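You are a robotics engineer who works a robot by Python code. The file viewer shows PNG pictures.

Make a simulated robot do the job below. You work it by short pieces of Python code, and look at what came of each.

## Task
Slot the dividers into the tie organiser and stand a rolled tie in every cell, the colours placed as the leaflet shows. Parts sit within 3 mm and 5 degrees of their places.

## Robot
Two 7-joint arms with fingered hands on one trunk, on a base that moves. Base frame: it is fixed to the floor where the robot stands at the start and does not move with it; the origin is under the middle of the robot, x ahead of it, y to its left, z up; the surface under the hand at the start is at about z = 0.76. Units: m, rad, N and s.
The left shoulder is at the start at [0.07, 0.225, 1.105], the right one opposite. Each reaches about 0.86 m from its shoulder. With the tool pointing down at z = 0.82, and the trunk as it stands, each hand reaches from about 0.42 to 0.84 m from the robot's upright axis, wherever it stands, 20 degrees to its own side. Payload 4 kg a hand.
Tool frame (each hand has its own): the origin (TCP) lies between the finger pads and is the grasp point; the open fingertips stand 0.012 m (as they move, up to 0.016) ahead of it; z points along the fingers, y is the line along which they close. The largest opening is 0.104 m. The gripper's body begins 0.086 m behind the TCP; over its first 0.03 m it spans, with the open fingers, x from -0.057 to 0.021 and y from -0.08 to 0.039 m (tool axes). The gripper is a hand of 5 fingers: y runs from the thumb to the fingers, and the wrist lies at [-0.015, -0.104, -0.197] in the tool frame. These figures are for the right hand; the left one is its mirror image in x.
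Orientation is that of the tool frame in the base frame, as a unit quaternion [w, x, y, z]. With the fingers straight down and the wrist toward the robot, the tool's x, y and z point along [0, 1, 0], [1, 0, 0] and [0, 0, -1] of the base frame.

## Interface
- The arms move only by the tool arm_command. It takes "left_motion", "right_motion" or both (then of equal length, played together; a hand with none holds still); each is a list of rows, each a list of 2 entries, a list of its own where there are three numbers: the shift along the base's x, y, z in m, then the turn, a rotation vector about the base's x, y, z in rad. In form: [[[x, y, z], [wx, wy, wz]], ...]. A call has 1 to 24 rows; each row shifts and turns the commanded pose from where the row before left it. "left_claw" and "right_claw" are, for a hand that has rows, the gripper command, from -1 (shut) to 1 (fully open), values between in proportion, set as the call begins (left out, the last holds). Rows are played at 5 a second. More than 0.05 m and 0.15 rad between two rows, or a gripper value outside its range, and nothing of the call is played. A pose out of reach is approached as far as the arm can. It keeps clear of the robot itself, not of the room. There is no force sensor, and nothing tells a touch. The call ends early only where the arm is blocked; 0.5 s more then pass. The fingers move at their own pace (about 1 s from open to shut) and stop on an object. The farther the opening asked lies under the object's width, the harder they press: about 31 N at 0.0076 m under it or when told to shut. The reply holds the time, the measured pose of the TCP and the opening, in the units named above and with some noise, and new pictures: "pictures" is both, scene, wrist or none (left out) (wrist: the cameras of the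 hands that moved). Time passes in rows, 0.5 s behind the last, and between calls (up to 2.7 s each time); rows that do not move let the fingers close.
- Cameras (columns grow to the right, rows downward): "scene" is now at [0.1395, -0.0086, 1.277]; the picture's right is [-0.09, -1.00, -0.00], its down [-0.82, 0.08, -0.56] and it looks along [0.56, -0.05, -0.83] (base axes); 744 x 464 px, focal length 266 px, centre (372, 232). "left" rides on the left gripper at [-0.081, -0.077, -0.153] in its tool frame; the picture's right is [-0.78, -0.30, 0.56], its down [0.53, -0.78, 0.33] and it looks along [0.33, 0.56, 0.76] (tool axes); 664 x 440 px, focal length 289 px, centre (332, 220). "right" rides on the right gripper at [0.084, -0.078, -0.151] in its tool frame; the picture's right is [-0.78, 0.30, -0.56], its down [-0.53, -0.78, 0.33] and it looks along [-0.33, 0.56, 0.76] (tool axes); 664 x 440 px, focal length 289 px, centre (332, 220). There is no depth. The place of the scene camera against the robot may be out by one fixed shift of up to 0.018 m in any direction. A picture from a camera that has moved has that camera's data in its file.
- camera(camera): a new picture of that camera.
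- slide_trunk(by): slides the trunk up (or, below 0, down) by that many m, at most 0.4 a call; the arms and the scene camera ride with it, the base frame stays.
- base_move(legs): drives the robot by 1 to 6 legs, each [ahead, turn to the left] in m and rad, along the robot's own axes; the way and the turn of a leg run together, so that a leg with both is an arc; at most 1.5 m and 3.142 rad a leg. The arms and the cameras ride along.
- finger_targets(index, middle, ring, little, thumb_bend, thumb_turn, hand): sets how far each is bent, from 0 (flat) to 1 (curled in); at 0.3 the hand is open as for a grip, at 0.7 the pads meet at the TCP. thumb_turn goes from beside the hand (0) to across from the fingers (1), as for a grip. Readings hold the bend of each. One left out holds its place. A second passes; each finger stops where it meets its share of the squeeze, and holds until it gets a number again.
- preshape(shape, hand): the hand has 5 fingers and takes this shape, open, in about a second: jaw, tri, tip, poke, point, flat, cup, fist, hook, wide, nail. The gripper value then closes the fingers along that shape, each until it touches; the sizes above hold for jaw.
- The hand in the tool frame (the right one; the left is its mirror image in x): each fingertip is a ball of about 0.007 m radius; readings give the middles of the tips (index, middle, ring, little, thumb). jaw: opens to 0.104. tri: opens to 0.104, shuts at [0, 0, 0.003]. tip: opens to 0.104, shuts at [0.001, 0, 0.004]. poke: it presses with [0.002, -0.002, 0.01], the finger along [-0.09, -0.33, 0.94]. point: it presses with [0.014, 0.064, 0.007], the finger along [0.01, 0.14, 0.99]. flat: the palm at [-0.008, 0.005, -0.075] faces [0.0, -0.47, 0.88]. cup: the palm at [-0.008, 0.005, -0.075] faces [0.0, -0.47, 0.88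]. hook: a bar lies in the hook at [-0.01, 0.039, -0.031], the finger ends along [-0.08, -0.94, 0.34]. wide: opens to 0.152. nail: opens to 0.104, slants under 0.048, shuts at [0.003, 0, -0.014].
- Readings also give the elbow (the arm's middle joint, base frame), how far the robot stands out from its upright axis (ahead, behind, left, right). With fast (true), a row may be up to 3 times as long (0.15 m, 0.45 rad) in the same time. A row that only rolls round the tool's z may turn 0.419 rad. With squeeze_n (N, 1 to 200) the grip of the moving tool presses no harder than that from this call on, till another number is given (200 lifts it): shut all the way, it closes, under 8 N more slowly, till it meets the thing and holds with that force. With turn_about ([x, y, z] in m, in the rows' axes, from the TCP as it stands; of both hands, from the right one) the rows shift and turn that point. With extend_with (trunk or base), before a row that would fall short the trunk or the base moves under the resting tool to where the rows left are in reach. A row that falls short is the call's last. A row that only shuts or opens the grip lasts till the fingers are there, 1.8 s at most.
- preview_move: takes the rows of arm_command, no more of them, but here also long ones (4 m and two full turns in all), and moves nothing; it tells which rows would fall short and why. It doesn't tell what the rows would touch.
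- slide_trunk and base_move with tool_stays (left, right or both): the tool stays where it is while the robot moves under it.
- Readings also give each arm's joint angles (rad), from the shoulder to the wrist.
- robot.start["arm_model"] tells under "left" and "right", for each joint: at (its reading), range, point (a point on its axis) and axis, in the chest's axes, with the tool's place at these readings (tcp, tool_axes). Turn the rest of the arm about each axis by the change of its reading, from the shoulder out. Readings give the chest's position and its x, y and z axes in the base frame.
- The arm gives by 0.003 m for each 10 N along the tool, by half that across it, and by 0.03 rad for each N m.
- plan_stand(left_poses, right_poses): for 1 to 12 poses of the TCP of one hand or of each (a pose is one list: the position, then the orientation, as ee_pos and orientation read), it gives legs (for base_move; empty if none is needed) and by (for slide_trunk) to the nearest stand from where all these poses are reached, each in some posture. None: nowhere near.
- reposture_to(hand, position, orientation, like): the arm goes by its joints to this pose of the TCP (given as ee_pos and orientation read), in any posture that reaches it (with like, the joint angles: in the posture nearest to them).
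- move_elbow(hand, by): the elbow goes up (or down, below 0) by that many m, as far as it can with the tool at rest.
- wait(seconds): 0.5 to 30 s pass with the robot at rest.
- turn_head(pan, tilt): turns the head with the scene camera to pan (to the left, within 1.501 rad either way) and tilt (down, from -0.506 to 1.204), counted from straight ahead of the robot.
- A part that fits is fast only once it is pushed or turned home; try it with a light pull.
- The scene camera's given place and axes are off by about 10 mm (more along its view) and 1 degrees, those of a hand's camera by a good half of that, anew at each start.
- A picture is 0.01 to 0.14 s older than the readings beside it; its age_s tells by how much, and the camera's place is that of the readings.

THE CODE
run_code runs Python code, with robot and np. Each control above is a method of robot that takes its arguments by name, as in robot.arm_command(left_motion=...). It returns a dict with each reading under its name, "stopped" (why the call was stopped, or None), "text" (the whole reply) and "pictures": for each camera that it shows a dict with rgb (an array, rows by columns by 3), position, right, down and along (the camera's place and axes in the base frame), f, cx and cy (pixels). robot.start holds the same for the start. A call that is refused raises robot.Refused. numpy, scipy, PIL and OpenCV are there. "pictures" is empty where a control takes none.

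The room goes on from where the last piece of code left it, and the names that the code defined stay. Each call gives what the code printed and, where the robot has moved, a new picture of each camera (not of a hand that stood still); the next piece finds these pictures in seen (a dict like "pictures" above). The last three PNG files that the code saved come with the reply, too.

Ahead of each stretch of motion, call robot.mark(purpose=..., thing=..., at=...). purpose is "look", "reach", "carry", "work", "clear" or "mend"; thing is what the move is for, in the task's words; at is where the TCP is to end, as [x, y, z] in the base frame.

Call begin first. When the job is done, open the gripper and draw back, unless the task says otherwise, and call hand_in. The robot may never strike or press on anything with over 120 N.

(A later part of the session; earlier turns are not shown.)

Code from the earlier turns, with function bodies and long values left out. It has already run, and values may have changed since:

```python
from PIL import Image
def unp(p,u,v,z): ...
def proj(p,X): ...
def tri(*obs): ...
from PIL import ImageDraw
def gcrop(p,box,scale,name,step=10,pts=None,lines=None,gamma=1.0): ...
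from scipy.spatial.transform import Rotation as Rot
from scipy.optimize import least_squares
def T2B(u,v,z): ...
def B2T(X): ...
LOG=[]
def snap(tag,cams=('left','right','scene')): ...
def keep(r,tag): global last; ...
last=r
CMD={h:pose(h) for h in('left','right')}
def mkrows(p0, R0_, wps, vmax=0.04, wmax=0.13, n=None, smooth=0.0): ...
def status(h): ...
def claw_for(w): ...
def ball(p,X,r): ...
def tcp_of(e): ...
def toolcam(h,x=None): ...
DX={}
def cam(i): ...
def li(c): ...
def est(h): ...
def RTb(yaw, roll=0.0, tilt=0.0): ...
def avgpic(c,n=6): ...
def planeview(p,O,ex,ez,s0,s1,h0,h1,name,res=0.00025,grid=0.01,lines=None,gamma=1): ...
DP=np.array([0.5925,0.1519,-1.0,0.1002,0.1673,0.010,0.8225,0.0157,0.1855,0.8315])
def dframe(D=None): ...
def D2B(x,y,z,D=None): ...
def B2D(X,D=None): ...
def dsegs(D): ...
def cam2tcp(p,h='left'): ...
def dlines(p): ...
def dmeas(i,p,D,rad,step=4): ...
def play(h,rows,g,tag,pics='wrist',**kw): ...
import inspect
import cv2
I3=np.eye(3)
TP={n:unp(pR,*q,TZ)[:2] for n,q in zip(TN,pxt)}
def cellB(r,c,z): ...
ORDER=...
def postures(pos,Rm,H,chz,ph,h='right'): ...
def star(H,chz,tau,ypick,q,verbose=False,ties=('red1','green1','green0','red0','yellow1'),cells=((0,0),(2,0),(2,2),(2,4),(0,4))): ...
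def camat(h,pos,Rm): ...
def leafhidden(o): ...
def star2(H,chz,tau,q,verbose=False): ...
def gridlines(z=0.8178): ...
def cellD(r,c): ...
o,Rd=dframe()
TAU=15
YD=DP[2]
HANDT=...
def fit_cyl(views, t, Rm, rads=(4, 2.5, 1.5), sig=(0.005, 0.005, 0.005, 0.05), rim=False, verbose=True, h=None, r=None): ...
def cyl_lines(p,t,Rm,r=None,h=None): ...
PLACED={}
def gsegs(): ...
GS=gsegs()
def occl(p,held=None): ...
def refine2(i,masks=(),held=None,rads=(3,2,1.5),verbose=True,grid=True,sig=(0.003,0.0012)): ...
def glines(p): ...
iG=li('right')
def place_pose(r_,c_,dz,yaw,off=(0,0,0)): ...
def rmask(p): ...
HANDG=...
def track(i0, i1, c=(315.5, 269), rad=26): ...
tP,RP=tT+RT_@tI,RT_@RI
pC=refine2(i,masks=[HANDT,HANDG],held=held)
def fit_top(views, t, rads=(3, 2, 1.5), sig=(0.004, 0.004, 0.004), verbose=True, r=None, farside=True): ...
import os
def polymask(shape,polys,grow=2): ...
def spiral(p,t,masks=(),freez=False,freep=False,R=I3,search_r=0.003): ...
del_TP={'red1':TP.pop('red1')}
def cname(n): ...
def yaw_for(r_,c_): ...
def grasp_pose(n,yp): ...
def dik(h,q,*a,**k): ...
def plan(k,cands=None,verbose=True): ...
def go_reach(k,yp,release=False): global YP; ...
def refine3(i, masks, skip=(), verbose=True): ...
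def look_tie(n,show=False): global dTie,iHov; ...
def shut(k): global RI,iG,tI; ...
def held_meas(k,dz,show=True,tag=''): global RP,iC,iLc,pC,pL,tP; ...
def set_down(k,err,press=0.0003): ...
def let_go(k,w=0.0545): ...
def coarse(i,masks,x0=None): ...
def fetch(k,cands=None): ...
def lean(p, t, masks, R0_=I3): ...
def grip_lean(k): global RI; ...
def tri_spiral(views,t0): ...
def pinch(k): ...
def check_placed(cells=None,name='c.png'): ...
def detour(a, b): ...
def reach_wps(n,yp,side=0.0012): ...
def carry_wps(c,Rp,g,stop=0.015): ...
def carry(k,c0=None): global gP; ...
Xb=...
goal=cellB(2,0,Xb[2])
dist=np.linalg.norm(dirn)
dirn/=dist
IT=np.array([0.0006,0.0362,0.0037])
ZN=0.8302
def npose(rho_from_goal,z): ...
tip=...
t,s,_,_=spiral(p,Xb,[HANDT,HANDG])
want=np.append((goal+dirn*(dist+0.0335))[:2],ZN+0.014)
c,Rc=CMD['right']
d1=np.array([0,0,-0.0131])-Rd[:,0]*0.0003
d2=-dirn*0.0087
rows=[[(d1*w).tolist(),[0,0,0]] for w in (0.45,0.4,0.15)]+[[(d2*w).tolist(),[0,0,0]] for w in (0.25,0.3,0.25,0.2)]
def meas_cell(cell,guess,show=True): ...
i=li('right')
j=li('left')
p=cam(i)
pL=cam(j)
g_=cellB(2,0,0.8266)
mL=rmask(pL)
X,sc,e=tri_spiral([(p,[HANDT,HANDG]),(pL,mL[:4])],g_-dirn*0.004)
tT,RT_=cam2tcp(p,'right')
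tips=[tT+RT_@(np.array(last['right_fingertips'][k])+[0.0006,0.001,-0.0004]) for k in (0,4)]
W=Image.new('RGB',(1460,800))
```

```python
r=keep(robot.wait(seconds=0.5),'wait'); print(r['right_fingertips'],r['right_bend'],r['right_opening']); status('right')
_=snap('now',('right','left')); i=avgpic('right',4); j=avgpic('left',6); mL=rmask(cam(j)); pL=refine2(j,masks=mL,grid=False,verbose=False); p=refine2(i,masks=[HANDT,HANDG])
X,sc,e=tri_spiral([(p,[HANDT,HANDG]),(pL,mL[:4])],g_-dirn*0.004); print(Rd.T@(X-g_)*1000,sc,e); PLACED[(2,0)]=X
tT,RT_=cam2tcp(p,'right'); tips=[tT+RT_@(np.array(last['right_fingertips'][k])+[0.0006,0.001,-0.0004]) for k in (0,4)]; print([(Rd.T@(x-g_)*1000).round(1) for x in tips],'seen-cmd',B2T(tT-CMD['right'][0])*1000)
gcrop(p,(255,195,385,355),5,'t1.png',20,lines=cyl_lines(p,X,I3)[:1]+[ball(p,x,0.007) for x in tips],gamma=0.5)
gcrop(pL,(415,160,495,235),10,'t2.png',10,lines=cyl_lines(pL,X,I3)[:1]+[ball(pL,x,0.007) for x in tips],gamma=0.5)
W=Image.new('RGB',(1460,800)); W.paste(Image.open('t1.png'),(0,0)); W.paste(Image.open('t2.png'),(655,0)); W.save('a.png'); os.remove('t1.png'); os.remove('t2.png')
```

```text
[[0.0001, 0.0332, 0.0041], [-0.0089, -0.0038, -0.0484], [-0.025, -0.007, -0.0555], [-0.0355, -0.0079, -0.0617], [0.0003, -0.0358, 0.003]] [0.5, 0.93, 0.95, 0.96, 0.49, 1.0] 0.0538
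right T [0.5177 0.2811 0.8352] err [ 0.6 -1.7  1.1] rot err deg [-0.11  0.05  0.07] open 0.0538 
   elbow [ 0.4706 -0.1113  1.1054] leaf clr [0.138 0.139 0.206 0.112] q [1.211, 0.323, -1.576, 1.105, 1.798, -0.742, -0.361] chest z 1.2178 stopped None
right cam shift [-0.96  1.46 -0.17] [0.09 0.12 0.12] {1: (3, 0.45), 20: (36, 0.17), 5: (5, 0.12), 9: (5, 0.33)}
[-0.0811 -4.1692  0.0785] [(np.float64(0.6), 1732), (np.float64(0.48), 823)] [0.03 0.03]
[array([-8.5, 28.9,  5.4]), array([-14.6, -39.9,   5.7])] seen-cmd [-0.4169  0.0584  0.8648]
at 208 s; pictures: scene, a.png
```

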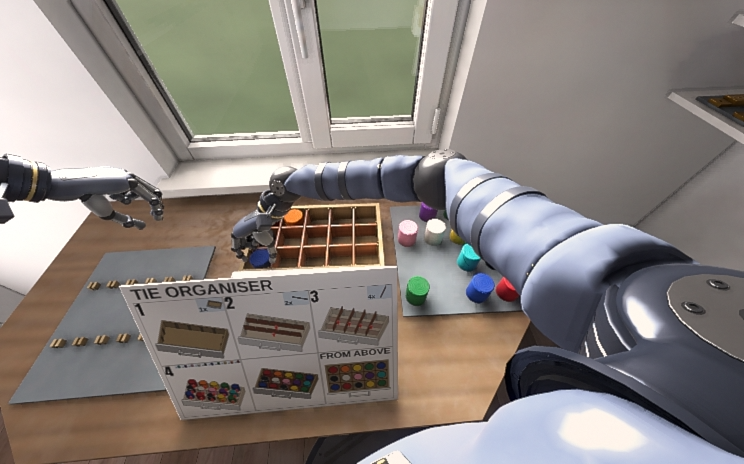

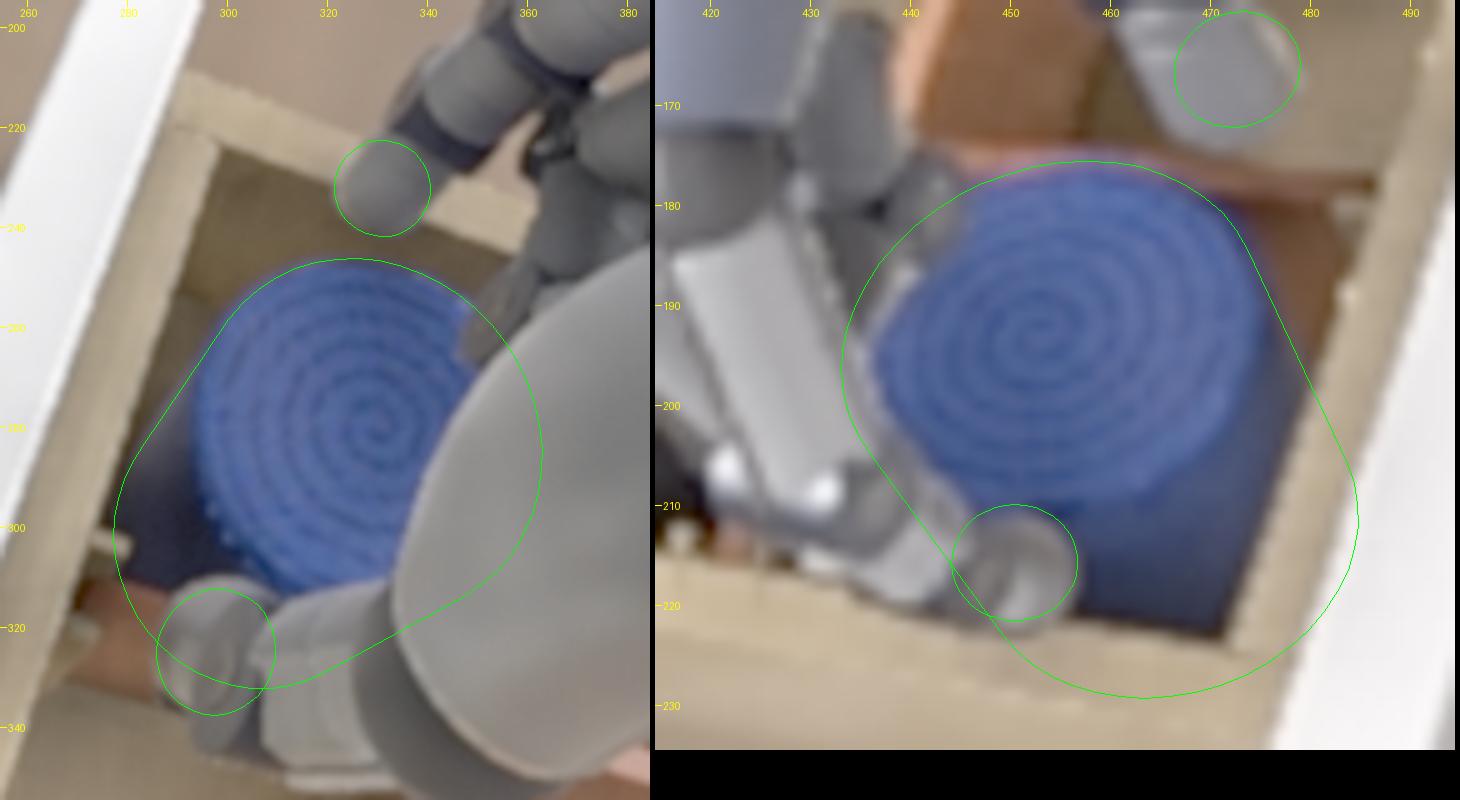

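```python
c,Rc=CMD['right']; R2=Rc@Rot.from_rotvec([np.radians(-6.0),0,0]).as_matrix(); TH_=np.array([0.0009,-0.0348,0.0026])
th0=tT+RT_@TH_; want=np.append((X-Rd[:,1]*0.0362)[:2],0.8266+0.0026)
c2=c+(want-th0)+Rc@TH_-R2@TH_; print('move',Rd.T@(c2-c)*1000,'index rises',((c2+R2@IT)-(c+Rc@IT))[2]*1000)
push=Rd[:,1]*0.0058
rows=mkrows(c,Rc,[(c+(c2-c)*[0.1,0.1,1]+[0,0,0.001],R2)],n=2)+mkrows(c+(c2-c)*[0.1,0.1,1]+[0,0,0.001],R2,[(c2,R2)],n=3)+[[(push*w).tolist(),[0,0,0]] for w in (0.25,0.25,0.25,0.15,0.1)]
robot.mark(purpose='mend',thing='blue tie',at=(c2+push).tolist())
play('right',rows,(c2+push,R2),'nudge2'); print(last['right_fingertips'][0],last['right_fingertips'][4])
def nudge_look():
    global X,tT,RT_
    _=snap('now',('right','left')); i=avgpic('right',4); j=avgpic('left',6); mL=rmask(cam(j)); pL=refine2(j,masks=mL,grid=False,verbose=False); p=refine2(i,masks=[HANDT,HANDG],verbose=False)
    t,s,_,_=spiral(pL,g_,mL[:4],search_r=0.005); X,sc,e=tri_spiral([(p,[HANDT,HANDG]),(pL,mL[:4])],t); print('left only',(Rd.T@(t-g_)*1000).round(1),'both',(Rd.T@(X-g_)*1000).round(1),sc,e); PLACED[(2,0)]=X
    tT,RT_=cam2tcp(p,'right'); tips=[tT+RT_@(np.array(last['right_fingertips'][k])+[0.0006,0.001,-0.0004]) for k in (0,4)]; print([(Rd.T@(x-g_)*1000).round(1) for x in tips],'seen-cmd',B2T(tT-CMD['right'][0])*1000)
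    gcrop(p,(255,195,385,355),5,'t1.png',20,lines=cyl_lines(p,g_,I3)[1:]+[ball(p,x,0.007) for x in tips],gamma=0.5)
    gcrop(pL,(415,160,495,235),10,'t2.png',10,lines=cyl_lines(pL,g_,I3)[1:]+[ball(pL,x,0.007) for x in tips],gamma=0.5)
    W=Image.new('RGB',(1460,800)); W.paste(Image.open('t1.png'),(0,0)); W.paste(Image.open('t2.png'),(655,0)); W.save('a.png'); os.remove('t1.png'); os.remove('t2.png')
nudge_look()
```

```text
move [15.3661 -1.0617  0.3505] index rises 4.026869792553511
right T [0.5335 0.2863 0.8334] err [ 1.  -1.1 -1.1] rot err deg [ 0.06 -0.24 -0.05] open 0.058 
   elbow [ 0.4637 -0.123   1.0922] leaf clr [0.136 0.136 0.218 0.125] q [1.166, 0.347, -1.529, 1.089, 1.85, -0.661, -0.466] chest z 1.2182 stopped None
[0.0001, 0.035, 0.0038] [0.0, -0.0371, 0.0027]
left only [-0.2 -0.9  0. ] both [-0.3 -0.9  0. ] [(np.float64(0.6), 2760), (np.float64(0.58), 886)] [0.13 0.13]
[array([ 8. , 35.7,  8.1]), array([ -0. , -35.6,   0.9])] seen-cmd [-0.5446  0.3259 -0.8279]
at 210 s; pictures: scene, right, a.png
```

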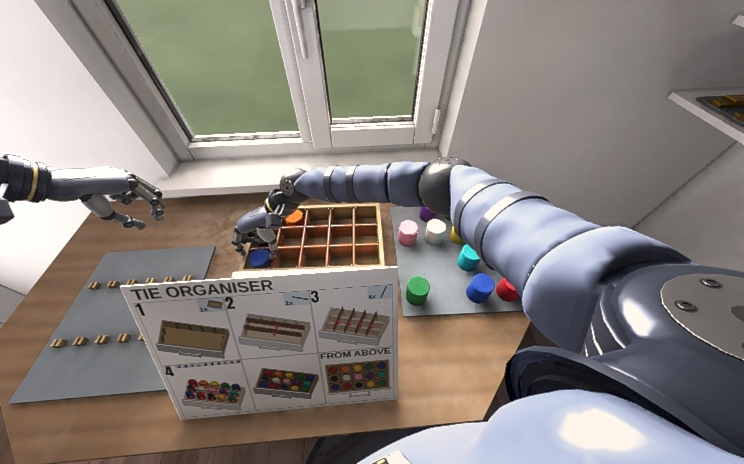

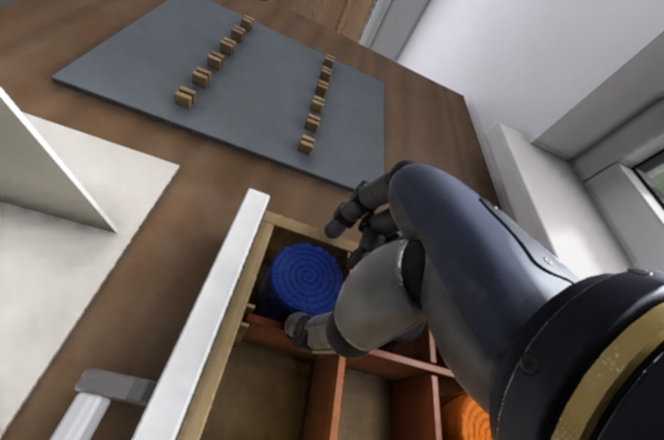

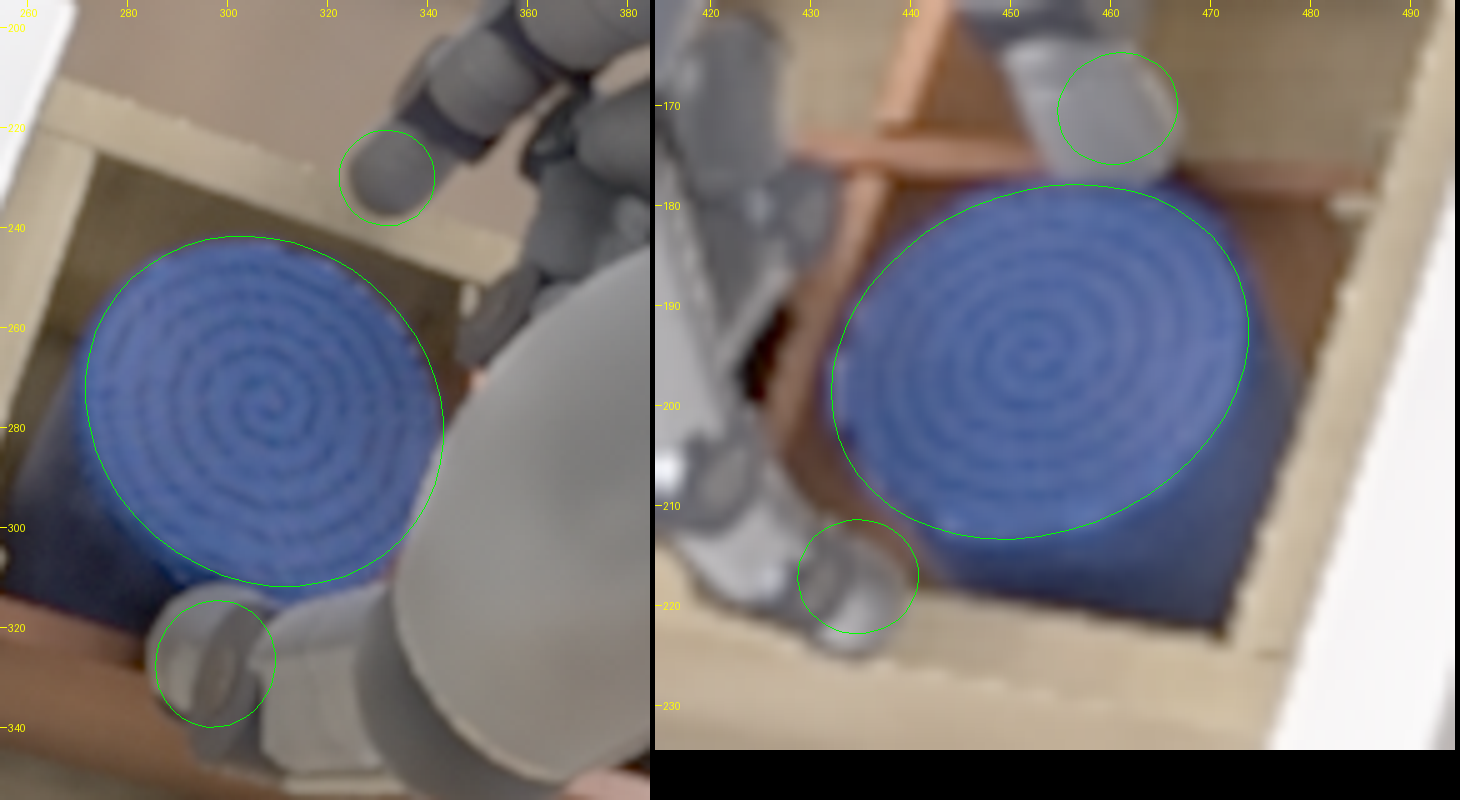

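```python
def pair(tag):
    a=[k for k in range(len(LOG)) if LOG[k]['tag']==tag and LOG[k]['cam']=='right'][-1]; b=[k for k in range(a+1,len(LOG)) if LOG[k]['cam']=='left'][0]; return a,b
W=Image.new('RGB',(1600,800)); camR=toolcam('right')['position']
for j,(a,b) in enumerate([pair('T1over'),pair('blue1_in'),pair('nudge_hover'),(li('right'),li('left'))]):
    tT_,RT2=cam2tcp(cam(a),'right'); pL_=cam(b); f=LOG[a]['r']['right_fingertips']
    for row,(k,rr) in enumerate(((0,0.0062),(4,0.008))):
        x=np.array(f[k])+[0.0006,0.001,-0.0004]; ry=(x-camR)/np.linalg.norm(x-camR); uv=proj(pL_,tT_+RT2@x); box=(int(uv[0])-12,int(uv[1])-12,int(uv[0])+13,int(uv[1])+13)
        gcrop(pL_,box,16,'t1.png',0,gamma=0.55,lines=[ball(pL_,tT_+RT2@x,rr)]); im=Image.open('t1.png').copy(); d=ImageDraw.Draw(im)
        d.line([((u+0.5-box[0])*16,(v+0.5-box[1])*16) for u,v in ball(pL_,tT_+RT2@(x+0.003*ry),rr)],fill=(255,0,0)); W.paste(im,(j*400,row*400))
os.remove('t1.png'); W.save('a.png')
```

```text
at 210 s; pictures: a.png
```

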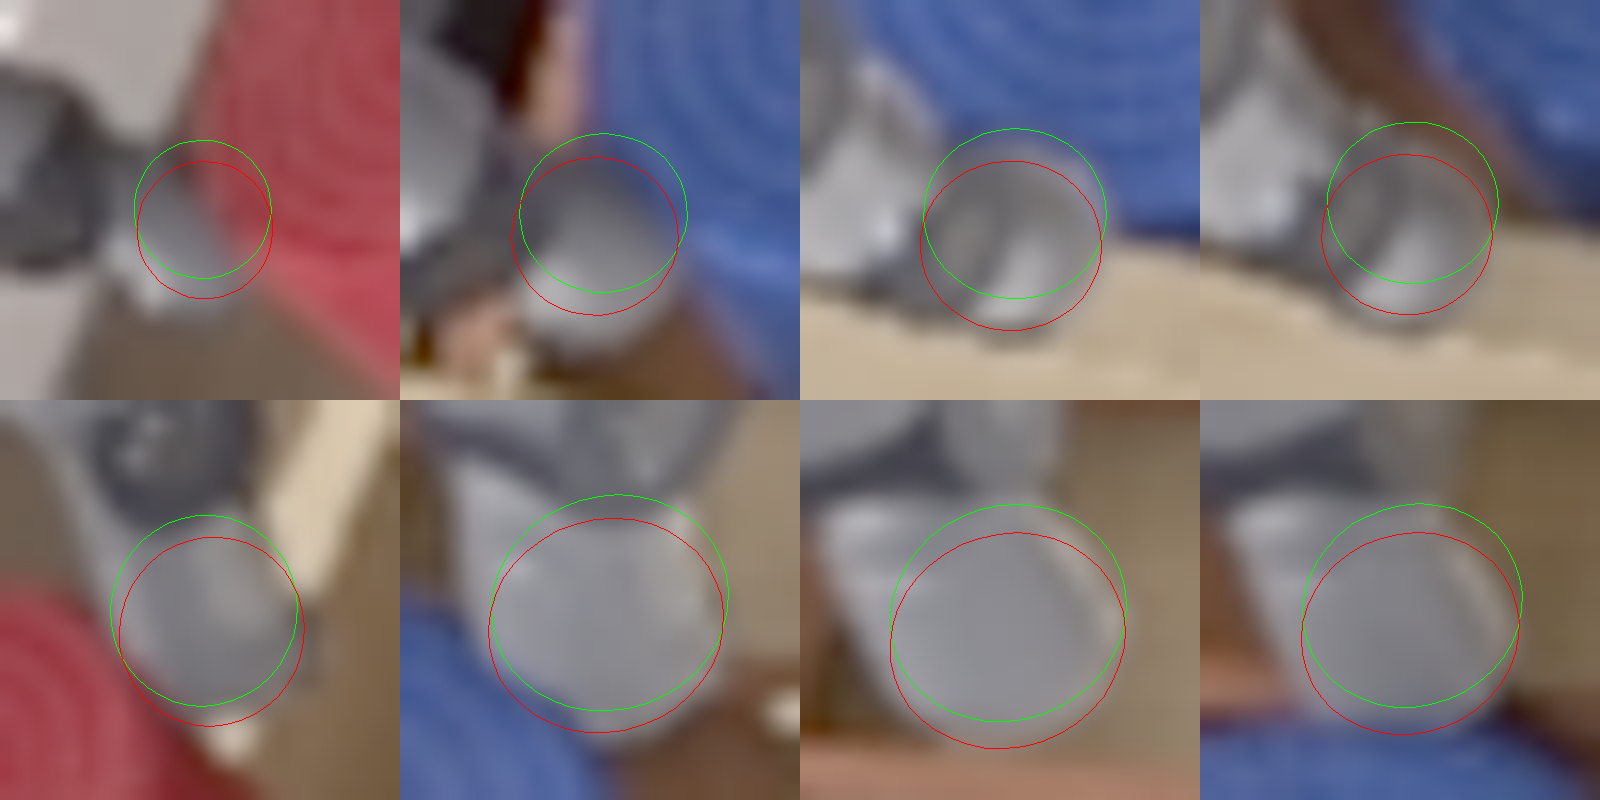

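```python
GP=np.array([-0.0003,0.0019,0.0053]); ROLL=-1.0; TZ=0.8265; TB=0.7672; ZP=0.8265; SIDE=-0.003
def yaw_for(r_,c_):
    if r_==2 and c_<4: return 52.5
    if c_==4 and r_<2: return 37.5
    if r_==0 and c_ in (2,3): return 52
    return 45
def depth_for(n):
    r_,c_=[(r_,c_) for m_,r_,c_ in ORDER if m_==n][0]
    return 0.0040 if (r_==1 and c_<4) or (r_,c_)==(2,4) else 0.0029
def grasp_pose(n,yp):
    Rp=RTb(yp,ROLL,TAU); return np.append(TP[n],TZ-depth_for(n))-Rp@GP,Rp
_reach=reach_wps
def reach_wps(n,yp): return _reach(n,yp,SIDE)
def pinch(k):
    n=ORDER[k][0]; tg,Rp=grasp_pose(n,YP); tg=tg+np.clip(dTie,-0.004,0.004)*[0.8,0.8,0.7]; d=tg-CMD['right'][0]
    rows=[[(d*w).tolist(),[0,0,0]] for w in ([0.7,0.7,0.3],[0.3,0.3,0.45],[0,0,0.25])]
    r=keep(robot.arm_command(right_motion=rows,right_claw=claw_for(0.062),pictures='wrist'),n+'_down'); CMD['right']=(tg,Rp)
    _=snap(n+'_down',('right',)); i=avgpic('right',2); p=refine3(i,[HANDT,HANDG],verbose=False); tT,RT_=cam2tcp(p,'right'); t,s,_,kk=spiral(p,np.append(TP[n],TZ),[HANDT,HANDG]); gp=tT+RT_@GP
    off=RT_.T@((t-gp)*[1,1,0]); depth=TZ-gp[2]; d2=TZ-(tcp_of(LOG[i])[0]+RT_@GP)[2]; print('before grip: spiral',s,'axis off (tool x,y) mm',(off[:2]*1000).round(1),'depth',round(depth*1000,1),'by reading',round(d2*1000,1),'stopped',r['stopped'])
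    if r['stopped'] or s<0.35 or np.abs(off).max()>0.0035 or not 0.0020<0.7*depth+0.3*d2<depth_for(n)+0.0017: return False
    ok=shut(k); ln=grip_lean(k)
    return ok and np.linalg.norm(ln[:2])<0.002
def check_placed(cells=None,name='c.png'):
    _=snap('chk',('left',)); i=avgpic('left',6); mL=rmask(cam(i)); p=refine2(i,masks=mL,grid=False,verbose=False); out={}
    for cell in cells or PLACED:
        g_=cellB(*cell,ZP); t,s,_,kk=spiral(p,g_,mL,search_r=0.006); out[cell]=((Rd.T@(t-g_)*1000)[:2].round(1).tolist(),float(s))
    print('left camera:',out)
    if name:
        an=np.linspace(0,2*np.pi,50)
        planeview(p,D2B(0,0,ZP),-Rd[:,1],Rd[:,0],-0.185,0.185,-0.12,0.12,name,res=0.0003,gamma=0.7,lines=[[(-cellD(*c_)[1]+0.025*np.cos(a),cellD(*c_)[0]+0.025*np.sin(a)) for a in an] for c_ in PLACED])
    return p
plan(4); ok=fetch(4); SIDE=0.0; print(ok); _=check_placed()
```

```text
white (1, 1) yp 45 sc 0.9 mg 0.59 0.69 clr [ 83.  97. 157.  77.] dqmax 0.2 sw 24 -1 [ 1.04  1.46 -1.65  1.59  2.27 -0.44 -0.7 ]
white (1, 1) yp 57 sc 0.82 mg 0.49 0.56 clr [ 83.  97. 157.  77.] dqmax 0.2 sw 22 -1 [ 0.97  1.4  -1.53  1.47  2.37 -0.65 -0.96]
white (1, 1) yp 30 sc 0.8 mg 0.64 0.6 clr [ 83.  97. 151.  77.] dqmax 0.17 sw 26 2 [ 1.17  1.5  -1.81  1.72  1.72 -0.25  0.04]
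white (1, 1) yp 15 sc 0.69 mg 0.54 0.5 clr [ 83.  97. 137.  77.] dqmax 0.18 sw 26 4 [ 1.13  1.52 -1.8   1.84  0.71 -0.31  1.23]
white (1, 1) yp 0 sc 0.57 mg 0.45 0.42 clr [ 83.  97. 121.  72.] dqmax 0.2 sw 24 1 [ 1.03  1.51 -1.71  1.94  0.37 -0.55  1.76]
('white', 1, 1) pick yaw 45 margin 0.59 clearance [ 83.  97. 157.  77.]
right T [ 0.6039 -0.1816  0.8541] err [2.3 1.5 0.4] rot err deg [ 0.19 -0.08  0.01] open 0.0579 
   elbow [ 0.345  -0.4469  1.1962] leaf clr [0.306 0.335 0.311 0.227] q [1.033, 1.499, -1.567, 1.634, 2.185, -0.496, -0.604] chest z 1.2161 stopped None
cam [1.4 1.4 2. ] [-0.25  0.26  0.24] edges 314 {'pink': [1.2, 3.1], 'white': [0.7, 3.3], 'yellow0': [-0.1, 3.2]}
spiral 0.62 2256 tie - map [0.5 2.4 0. ] seen-cmd [2.7 1.8 1.7] reading-cmd [2.2 0.8 0.2] -> correction [-2.2  0.7 -1.7]
before grip: spiral 0.58 axis off (tool x,y) mm [-0.2  0.2] depth 4.6 by reading 6.4 stopped None
gripped: opening 0.0465 [0.0008, 0.0279, 0.0046] [0.0003, -0.0329, 0.0032] spiral 0.58 moved [-0.1  1.6  0. ] top in tool [0.9 1.3 1. ] depth 4.4
top moved [-0.7 -0.7] foot moved [-1.1 -0.3] foot bias [-1.4  0.3]
True
left camera: {(0, 0): ([-0.8, 1.2], 0.45), (1, 0): ([-1.5, -0.2], 0.44), (2, 0): ([-0.2, -1.0], 0.6), (0, 1): ([-0.5, 0.2], 0.46)}
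at 216 s; pictures: scene, right, c.png
```

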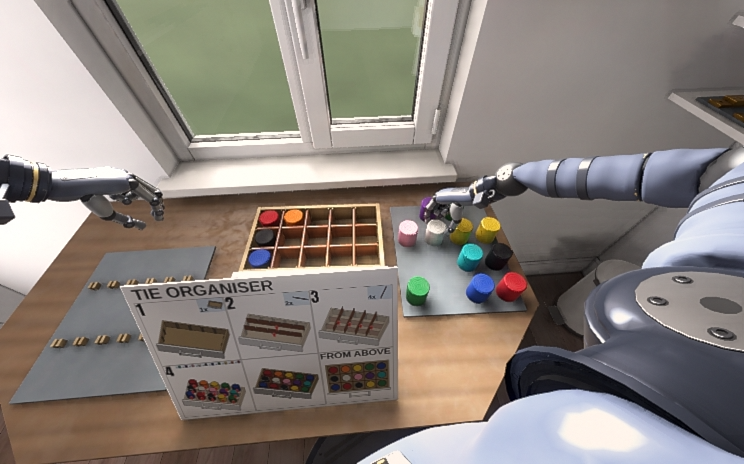

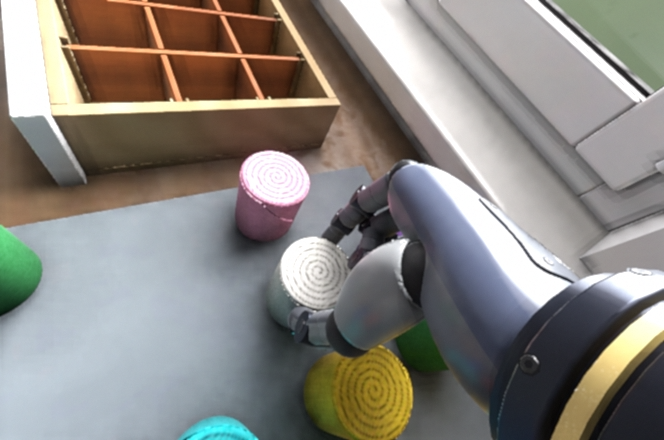

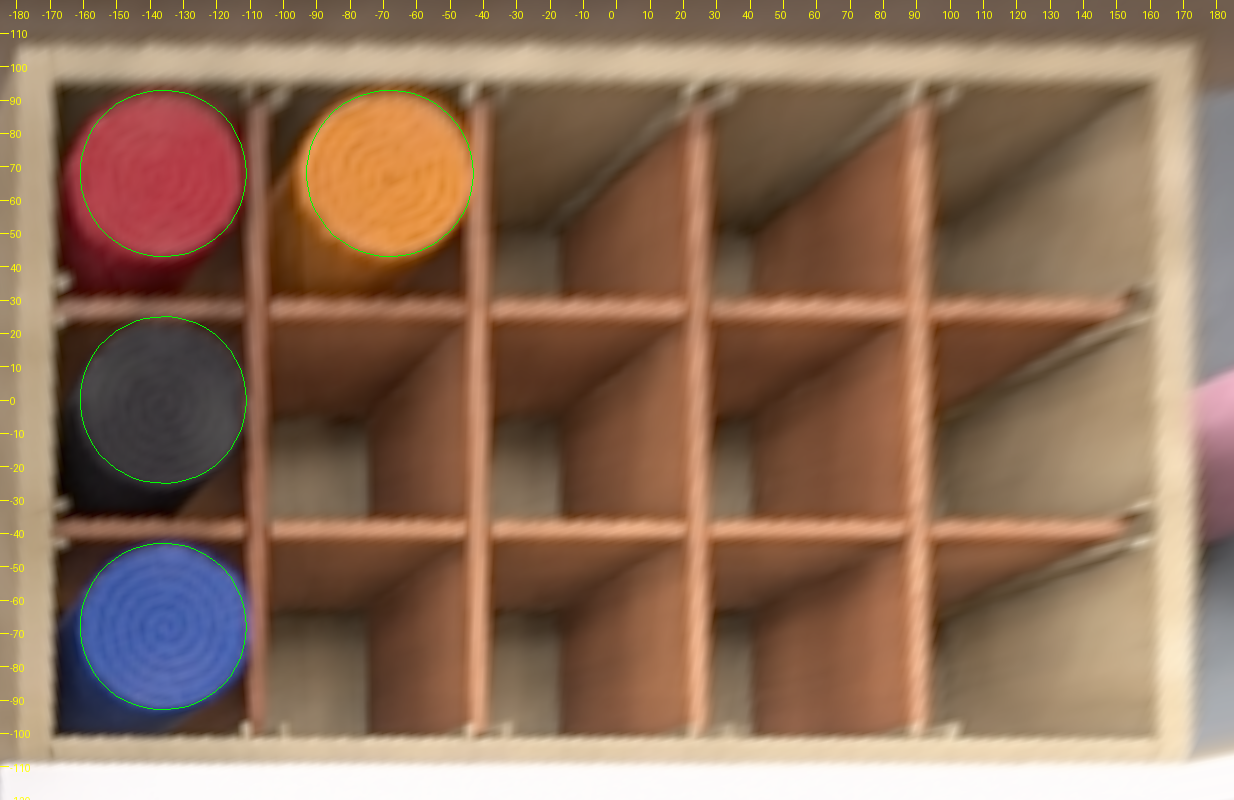

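```python
def bgshift(i0,i1,boxes):
    out=[]
    for b in boxes:
        A=np.asarray(LOG[i0]['p']['rgb'],np.float32).sum(2)[b[1]:b[3],b[0]:b[2]]; B_=np.asarray(LOG[i1]['p']['rgb'],np.float32).sum(2)[b[1]:b[3],b[0]:b[2]]
        w=np.eye(2,3,dtype=np.float32); cc,w=cv2.findTransformECC(A,B_,w,cv2.MOTION_TRANSLATION,(3,100,1e-6),None,3); out.append((((b[0]+b[2])/2,(b[1]+b[3])/2),w[:,2].copy(),cc))
    return out
BOX=[(410,340,460,420),(345,295,400,350),(560,225,655,345),(590,0,660,60),(225,130,275,175),(320,0,400,60)]
def drawer_from_left(j,ref=86,verbose=True):
    p0=cam(ref); obs=bgshift(ref,j,BOX); zs=[0.775,0.767,0.763,0.763,0.86,0.84]; X=np.array([unp(p0,*c_,z) for (c_,_,_),z in zip(obs,zs)]); uv=np.array([np.array(c_)+s for c_,s,_ in obs])
    def mk(x):
        q=dict(p0); Rr=Rot.from_rotvec(x[:3]).as_matrix(); q.update(position=p0['position']+x[3:],right=Rr@p0['right'],down=Rr@p0['down'],along=Rr@p0['along'],rgb=LOG[j]['p']['rgb']); return q
    r=least_squares(lambda x:np.concatenate([(proj(mk(x),X)-uv).ravel()/0.15,x/np.array([0.003]*3+[0.002]*3)]),np.zeros(6),loss='soft_l1',x_scale=1e-3); p=mk(r.x)
    D=DP.copy()
    for rad in (3,2,1.5):
        K,al,m_,n_=dmeas(j,p,D,rad,step=3)
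        def f(x):
            Sg=dsegs(np.concatenate([x,DP[3:]])); return ((proj(p,Sg[K,0]+al[:,None]*(Sg[K,1]-Sg[K,0]))-m_)*n_).sum(1)
        D[:3]=least_squares(f,D[:3],loss='soft_l1',f_scale=0.5,x_scale=[1e-3,1e-3,0.1]).x
    if verbose: print(j,LOG[j]['tag'],'cam moved',B2T(r.x[3:]*1000).round(1),'res',np.abs(r.fun[:-6]*0.15).max().round(2),'drawer - DP',((D-DP)[:3]*[1000,1000,1]).round(2))
    return D
for j in [k for k in range(86,len(LOG)) if LOG[k]['cam']=='left']:
    try: D=drawer_from_left(j)
    except Exception as e: print(j,'failed',str(e)[:50])
```

```text
86 tipshape cam moved [-0.  0. -0.] res 0.0 drawer - DP [-0. -0. -0.]
91 T1side cam moved [-0.3 -0.2 -0.1] res 4.13 drawer - DP [-0.05 -0.09 -0.03]
95 T1overL cam moved [-0.  -0.2  0.1] res 45.76 drawer - DP [0.19 0.14 0.01]
97 T1inL cam moved [-0.4 -0.2  0.4] res 14.92 drawer - DP [0.19 0.11 0.01]
99 T1relL cam moved [-1.   0.   0.7] res 15.17 drawer - DP [ 0.26  0.12 -0.  ]
105 side cam moved [-0.3 -0.3 -0.5] res 43.06 drawer - DP [ 1.06 -0.81 -0.37]
108 side cam moved [ 0.1 -1.   0.5] res 4.55 drawer - DP [ 1.26 -0.63 -0.36]
113 side cam moved [-0.1 -0.2 -0.2] res 9.0 drawer - DP [ 1.17 -0.82 -0.36]
116 side cam moved [-0.5 -0.4  0.1] res 0.11 drawer - DP [ 1.24 -0.8  -0.35]
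120 chk cam moved [-0.1 -0.2  0.1] res 0.13 drawer - DP [ 1.18 -0.72 -0.35]
122 side cam moved [ 0.4 -0.8  0.5] res 21.93 drawer - DP [ 1.04 -0.64 -0.41]
125 side cam moved [-1.  -0.1  0.2] res 8.86 drawer - DP [ 1.07 -0.8  -0.39]
128 chk cam moved [-0.  -0.4 -0.1] res 51.82 drawer - DP [ 1.14 -0.87 -0.37]
130 side cam moved [ 0.4 -1.3  0.5] res 9.54 drawer - DP [ 1.53 -3.34 -0.17]
132 now cam moved [ 0.4 -1.4  0.5] res 8.87 drawer - DP [ 1.54 -3.43 -0.17]
135 failed OpenCV(4.12.0) /io/opencv/modules/video/src/ecc.cp
140 chk cam moved [ 0.1 -0.3  0.1] res 0.14 drawer - DP [ 1.42 -3.61 -0.19]
at 216 s; pictures: none, as the robot has not moved
```

```python
def set_drawer(D):
    global DP,GS,o,Rd,YD
    loc={c_:B2D(t) for c_,t in PLACED.items()}; DP=np.concatenate([D[:3],DP[3:]]); GS=gsegs(); o,Rd=dframe(); YD=DP[2]
    for c_,x in loc.items(): PLACED[c_]=D2B(*x)
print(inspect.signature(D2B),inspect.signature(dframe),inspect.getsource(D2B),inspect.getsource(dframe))
set_drawer(D); print(DP[:3],dframe()[0])
n='white'; p=refine3(iG,[HANDT,HANDG],skip=(n,)); tT,RT_=cam2tcp(p,'right'); t,s,_,kk=spiral(p,np.append(TP[n],TZ),[HANDT,HANDG]); tI=RT_.T@(t-tT); RI=RT_.T@I3
print('moved',B2T(t-np.append(TP[n],TZ))*1000,'top in tool',tI*1000,'depth',(TZ-(tT+RT_@GP)[2])*1000,(TZ-(tcp_of(LOG[iG])[0]+RT_@GP)[2])*1000)
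```

```text
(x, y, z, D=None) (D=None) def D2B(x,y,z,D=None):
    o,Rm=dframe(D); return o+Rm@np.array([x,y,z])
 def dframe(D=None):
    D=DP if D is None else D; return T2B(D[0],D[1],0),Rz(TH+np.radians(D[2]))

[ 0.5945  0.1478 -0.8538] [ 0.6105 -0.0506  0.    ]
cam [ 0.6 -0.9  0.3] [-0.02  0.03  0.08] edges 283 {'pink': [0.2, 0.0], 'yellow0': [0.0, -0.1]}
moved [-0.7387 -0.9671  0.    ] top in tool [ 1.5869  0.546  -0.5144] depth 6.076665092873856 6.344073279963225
at 216 s; pictures: none, as the robot has not moved
```

```python
BIAS=T2B(0.0005,0.0006,0)
def held_meas(k,dz,show=True,tag=''):
    global tP,RP,pC,pL,iC,iLc
    n,r_,c_=ORDER[k]; _=snap(n+'_'+tag,('right',)); iC=avgpic('right',3); tE,RE=est('right'); held=(tE+RE@tI,RE@RI)
    pC=refine2(iC,masks=[HANDG,HANDT],held=held,verbose=False); tT,RT_=cam2tcp(pC,'right'); RP=RT_@RI
    tP,s,_,kk=spiral(pC,tT+RT_@tI,[HANDT,HANDG],R=RP); tz=spiral(pC,tP,[HANDT,HANDG],R=RP,freez=True,search_r=0.0008)[0]
    goal=cellB(r_,c_,ZP+dz); bot=tP-RP[:,2]*0.0593; zr=(tE+RE@tI)[2]-goal[2]
    print(tag,'spiral',s,'shift in hand',(RT_.T@(tP-tT)*1000-tI*1000).round(1),'z by size',round((tz[2]-tP[2])*1000,1),'| top - goal',(Rd.T@(tP-goal)*1000).round(1),'z by reading',round(zr*1000,1),'foot',(Rd.T@(bot-goal)*1000)[:2].round(1),'seen-cmd',(B2T(tT-CMD['right'][0])*1000).round(1),'cam dx',B2T(DX[iC][3:]*1000).round(1))
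    if show:
        _=snap('side',('left',)); iLc=avgpic('left',4); mL=rmask(cam(iLc)); pL=refine2(iLc,masks=mL,held=held,grid=False,verbose=False)
        t,sl,_,kk=spiral(pL,tP,mL[:11])
        if sl>0.35: X,e=tri((pC,*proj(pC,tP)),(pL,*proj(pL,t))); print('   both cameras: top - goal',(Rd.T@(X-goal)*1000).round(1),sl)
        gcrop(pC,(230,190,390,360),4,'t1.png',20,lines=cyl_lines(pC,goal,I3)[1:]+glines(pC)+dlines(pC),gamma=0.6)
        uv=proj(pL,tP); gcrop(pL,(int(uv[0])-40,int(uv[1])-40,int(uv[0])+45,int(uv[1])+45),8,'t2.png',10,lines=cyl_lines(pL,goal,I3),gamma=0.6)
        W=Image.new('RGB',(1330,680)); W.paste(Image.open('t1.png'),(0,0)); W.paste(Image.open('t2.png'),(645,0)); W.save('a.png'); os.remove('t1.png'); os.remove('t2.png')
    e=(tP+bot)/2-goal; e[2]=0.5*(tP[2]-goal[2])+0.5*zr
    return s,e
def let_go(k,gi=0.0340,gt=0.0350):
    # index and thumb back off to these distances from the tie's axis
    n,r_,c_=ORDER[k]; robot.mark(purpose='clear',thing=cname(n),at=(CMD['right'][0]+[0,0,0.035]).tolist())
    tT,RT_=cam2tcp(pC,'right'); y0=(RT_.T@(tP-tT))[1]; yi=y0+gi-0.003; yt=y0-gt-0.0018
    bi=0.7-(yi-0.007)/0.130-0.003; bt=0.7-(-yt-0.0075)/0.130-0.003; print('targets',round(bi,3),round(bt,3),'y',round(yi*1000,1),round(yt*1000,1))
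    r=keep(robot.finger_targets(index=float(bi),thumb_bend=float(bt),hand='right'),n+'_rel')
    return after_release(k)
def after_release(k):
    n,r_,c_=ORDER[k]; r=last; _=snap(n+'_rel',('right',)); i=avgpic('right',3); goal=cellB(r_,c_,ZP); p=refine2(i,masks=[HANDG,HANDT],held=(goal,I3),verbose=False)
    t,s,_,kk=spiral(p,goal,[HANDT,HANDG]); tz=spiral(p,t,[HANDT,HANDG],freez=True,search_r=0.0008)[0]; tT,RT_=cam2tcp(p,'right'); y0=(RT_.T@(t-tT))[1]; f=r['right_fingertips']
    gaps=((f[0][1]+0.003-y0)*1000,(y0-f[4][1]-0.0018)*1000)
    print('released: opening',r['right_opening'],f[0],f[4],r['right_bend'],'index, thumb from axis',np.round(gaps,1),'\n   spiral',s,'off',(Rd.T@(t-goal)*1000)[:2].round(1),'z by size',round((tz[2]-ZP)*1000,1),'clock',r['clock'])
    PLACED[(r_,c_)]=t
    if n in TP: del_TP[n]=TP.pop(n)
    _=snap('side',('left',)); iL_=avgpic('left',4); mL=rmask(cam(iL_)); pL=refine2(iL_,masks=mL,grid=False,verbose=False)
    gcrop(p,(230,190,390,360),4,'t1.png',20,lines=cyl_lines(p,goal,I3)[1:]+glines(p)+dlines(p),gamma=0.6)
    uv=proj(pL,goal); gcrop(pL,(int(uv[0])-40,int(uv[1])-40,int(uv[0])+45,int(uv[1])+45),8,'t2.png',10,lines=cyl_lines(pL,goal,I3)[1:],gamma=0.6)
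    W=Image.new('RGB',(1330,680)); W.paste(Image.open('t1.png'),(0,0)); W.paste(Image.open('t2.png'),(645,0)); W.save('b.png'); os.remove('t1.png'); os.remove('t2.png')
    return np.linalg.norm((t-goal)[:2]),gaps
s,err=carry(4); print(Rd.T@err*1000)
if s>0.35 and np.abs(err).max()<0.004:
    s,e2=set_down(4,err*[0.85,0.85,1],press=-0.0004)
    if s>0.35 and np.linalg.norm(e2[:2])<0.0018: res=let_go(4)
```

```text
carry: margin 0.68 clearance [120. 107. 158.  98.]
right T [0.5975 0.2152 0.8416] err [0.9 0.2 1. ] rot err deg [-0.2   0.19 -0.01] open 0.044 
   elbow [ 0.4763 -0.1922  1.109 ] leaf clr [0.186 0.16  0.205 0.154] q [1.19, 0.567, -1.573, 1.389, 1.037, -0.637, 0.791] chest z 1.2179 stopped None
stop: spiral 0.61 shift in hand [-0.1  0.3 -0. ] z by size -1.4 | top - goal [ 2.  -0.4 -0.4] z by reading -0.3 foot [ 1.6 -0.5] seen-cmd [ 1.2 -1.1 -0.5] cam dx [ 0.6 -1.6 -0. ]
   both cameras: top - goal [ 2.3 -0.3 -0.9] 0.52
[ 1.8194 -0.4359 -0.3644]
set: spiral 0.61 shift in hand [-0.3 -0.1 -0.1] z by size -0.7 | top - goal [-0.8 -0.1  0.5] z by reading 1.3 foot [-1.3 -0.2] seen-cmd [ 0.  -0.8 -0.3] cam dx [-0.1 -0.8 -0.6]
targets 0.509 0.475 y 31.5 -36.3
released: opening 0.0563 [-0.0014, 0.0322, 0.0041] [-0.0036, -0.0394, 0.0028] [0.5, 1.0, 1.0, 1.0, 0.45, 1.0] index, thumb from axis [37.2 35.6] 
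   spiral 0.62 off [-0.8 -0.9] z by size 0.1 clock 221.3
at 221 s; pictures: scene, right, a.png, b.png
```

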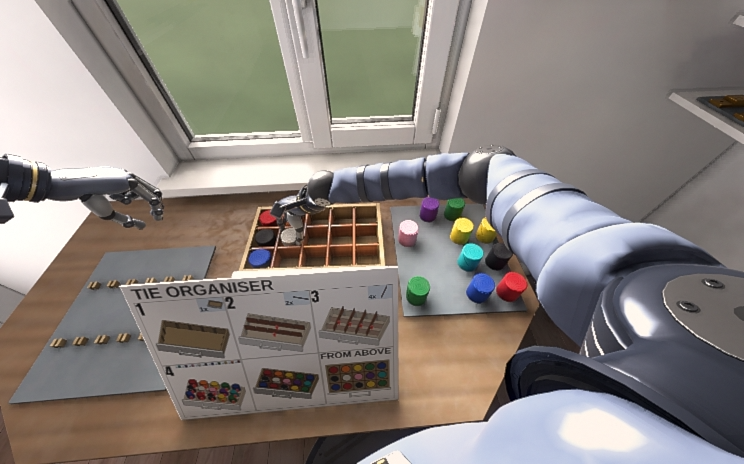

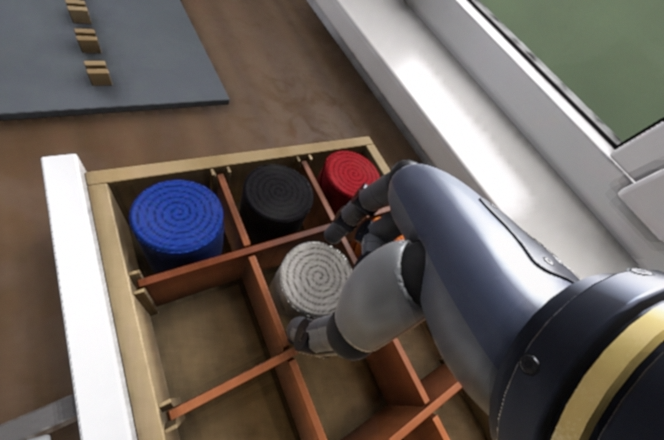

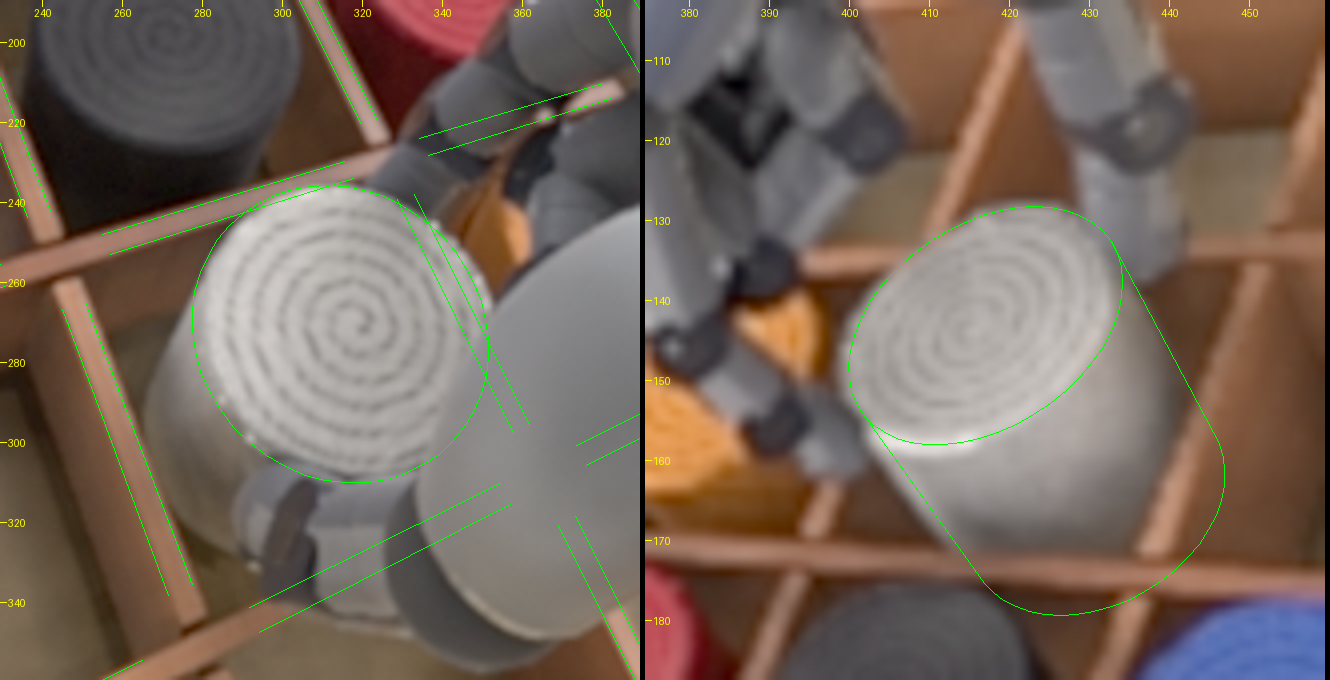

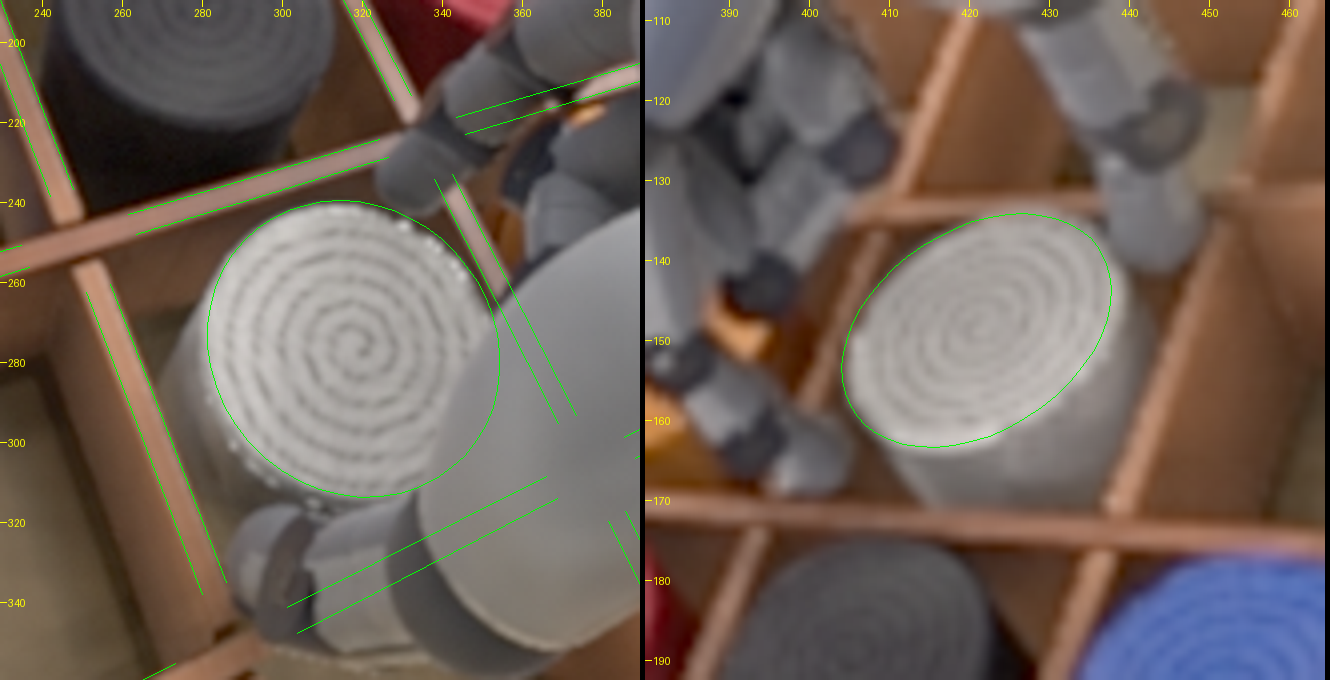

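```python
def track_drawer():
    _=snap('chk',('left',)); j=avgpic('left',6)
    try:
        D=drawer_from_left(j)
        if np.abs((D-DP)[:3]*[1000,1000,5]).max()>0.35: set_drawer(D)
    except Exception as e: print('drawer check failed',str(e)[:60])
def go_reach(k,yp):
    global YP
    n,r_,c_=ORDER[k]; YP=yp; wps=reach_wps(n,yp); c,Rc=CMD['right']
    robot.mark(purpose='reach',thing=cname(n),at=grasp_pose(n,yp)[0].tolist())
    rows=mkrows(c,Rc,wps[:1],n=1)+mkrows(*wps[0],wps[1:],vmax=0.046,wmax=0.12)
    t=robot.preview_move(right_motion=rows)['text']; assert t.startswith('every row'),t
    play('right',rows,wps[-1],n+'_hover'); print(last['right_shape'],last['right_fingertips'][0],last['right_fingertips'][4])
    track_drawer(); check_placed(); _=snap(n+'_hover',('right',))
    return look_tie(n)
plan(5); ok=fetch(5); print(ok)
```

```text
red0 (2, 1) yp 52.5 sc 0.64 mg 0.36 0.39 clr [122.  78. 105.  35.] dqmax 0.28 sw 32 -9 [ 1.47  2.03 -2.21  1.79  2.46 -0.69 -1.34]
red0 (2, 1) yp 64.5 sc 0.63 mg 0.32 0.38 clr [125.  81. 106.  35.] dqmax 0.25 sw 36 -7 [ 1.35  1.93 -2.13  1.72  2.54 -0.8  -1.52]
red0 (2, 1) yp 37.5 sc 0.31 mg 0.32 0.31 clr [112.  68.  99.  35.] dqmax 0.39 sw 30 -19 [ 1.51  2.14 -2.25  1.88  2.34 -0.51 -1.09]
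red0 (2, 1) yp 22.5 sc 0.44 mg 0.26 0.23 clr [108.  64.  92.  35.] dqmax 0.15 sw 61 -24 [ 0.73  1.97 -1.91  1.99  0.98  0.3   0.65]
red0 (2, 1) yp 7.5 sc 0.04 mg 0.19 0.15 clr [104.  60.  84.  35.] dqmax 0.17 sw 41 -28 [ 1.31  2.16 -2.26  2.09  0.08 -0.05  1.55]
('red0', 2, 1) pick yaw 52.5 margin 0.36 clearance [122.  78. 105.  35.]
right T [ 0.4236 -0.3334  0.8549] err [-0.4  0.4  0.1] rot err deg [0.15 0.2  0.1 ] open 0.0563 
   elbow [ 0.1712 -0.5016  1.2278] leaf clr [0.309 0.422 0.323 0.333] q [1.443, 2.082, -2.11, 1.834, 2.389, -0.744, -1.248] chest z 1.219 stopped None
fingers [0.0059, 0.034, 0.0035] [-0.0029, -0.0379, 0.0043]
149 chk cam moved [-0.  -0.2  0.2] res 0.15 drawer - DP [ 0.03 -0.02  0.01]
left camera: {(0, 0): ([-0.8, 1.2], 0.46), (1, 0): ([-1.5, -0.2], 0.44), (2, 0): ([-0.2, -0.9], 0.6), (0, 1): ([-0.5, 0.2], 0.45), (1, 1): ([-1.3, -0.7], 0.56)}
cam [ 1.  -1.9  0.1] [-0.03 -0.01  0.03] edges 134 {'green0': [-0.0, 0.0], 'blue0': [0.0, 0.1], 'red0': [0.0, 0.0]}
spiral 0.6 2344 tie - map [-0.  0.  0.] seen-cmd [ 0.7 -2.1 -0.1] reading-cmd [-0.2 -0.2 -0.2] -> correction [-0.8  2.2  0.1]
before grip: spiral 0.57 axis off (tool x,y) mm [ 0.6 -0.3] depth 2.6 by reading 2.0 stopped None
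gripped: opening 0.0447 [0.0003, 0.0297, 0.0038] [-0.0006, -0.031, 0.0033] spiral 0.53 moved [ 0.  -0.1  0. ] top in tool [0.9 1.8 3.3] depth 2.2
top moved [ 0.  -0.1] foot moved [0.2 0.3] foot bias [-0.7 -0.8]
True
at 228 s; pictures: scene, right, c.png
```

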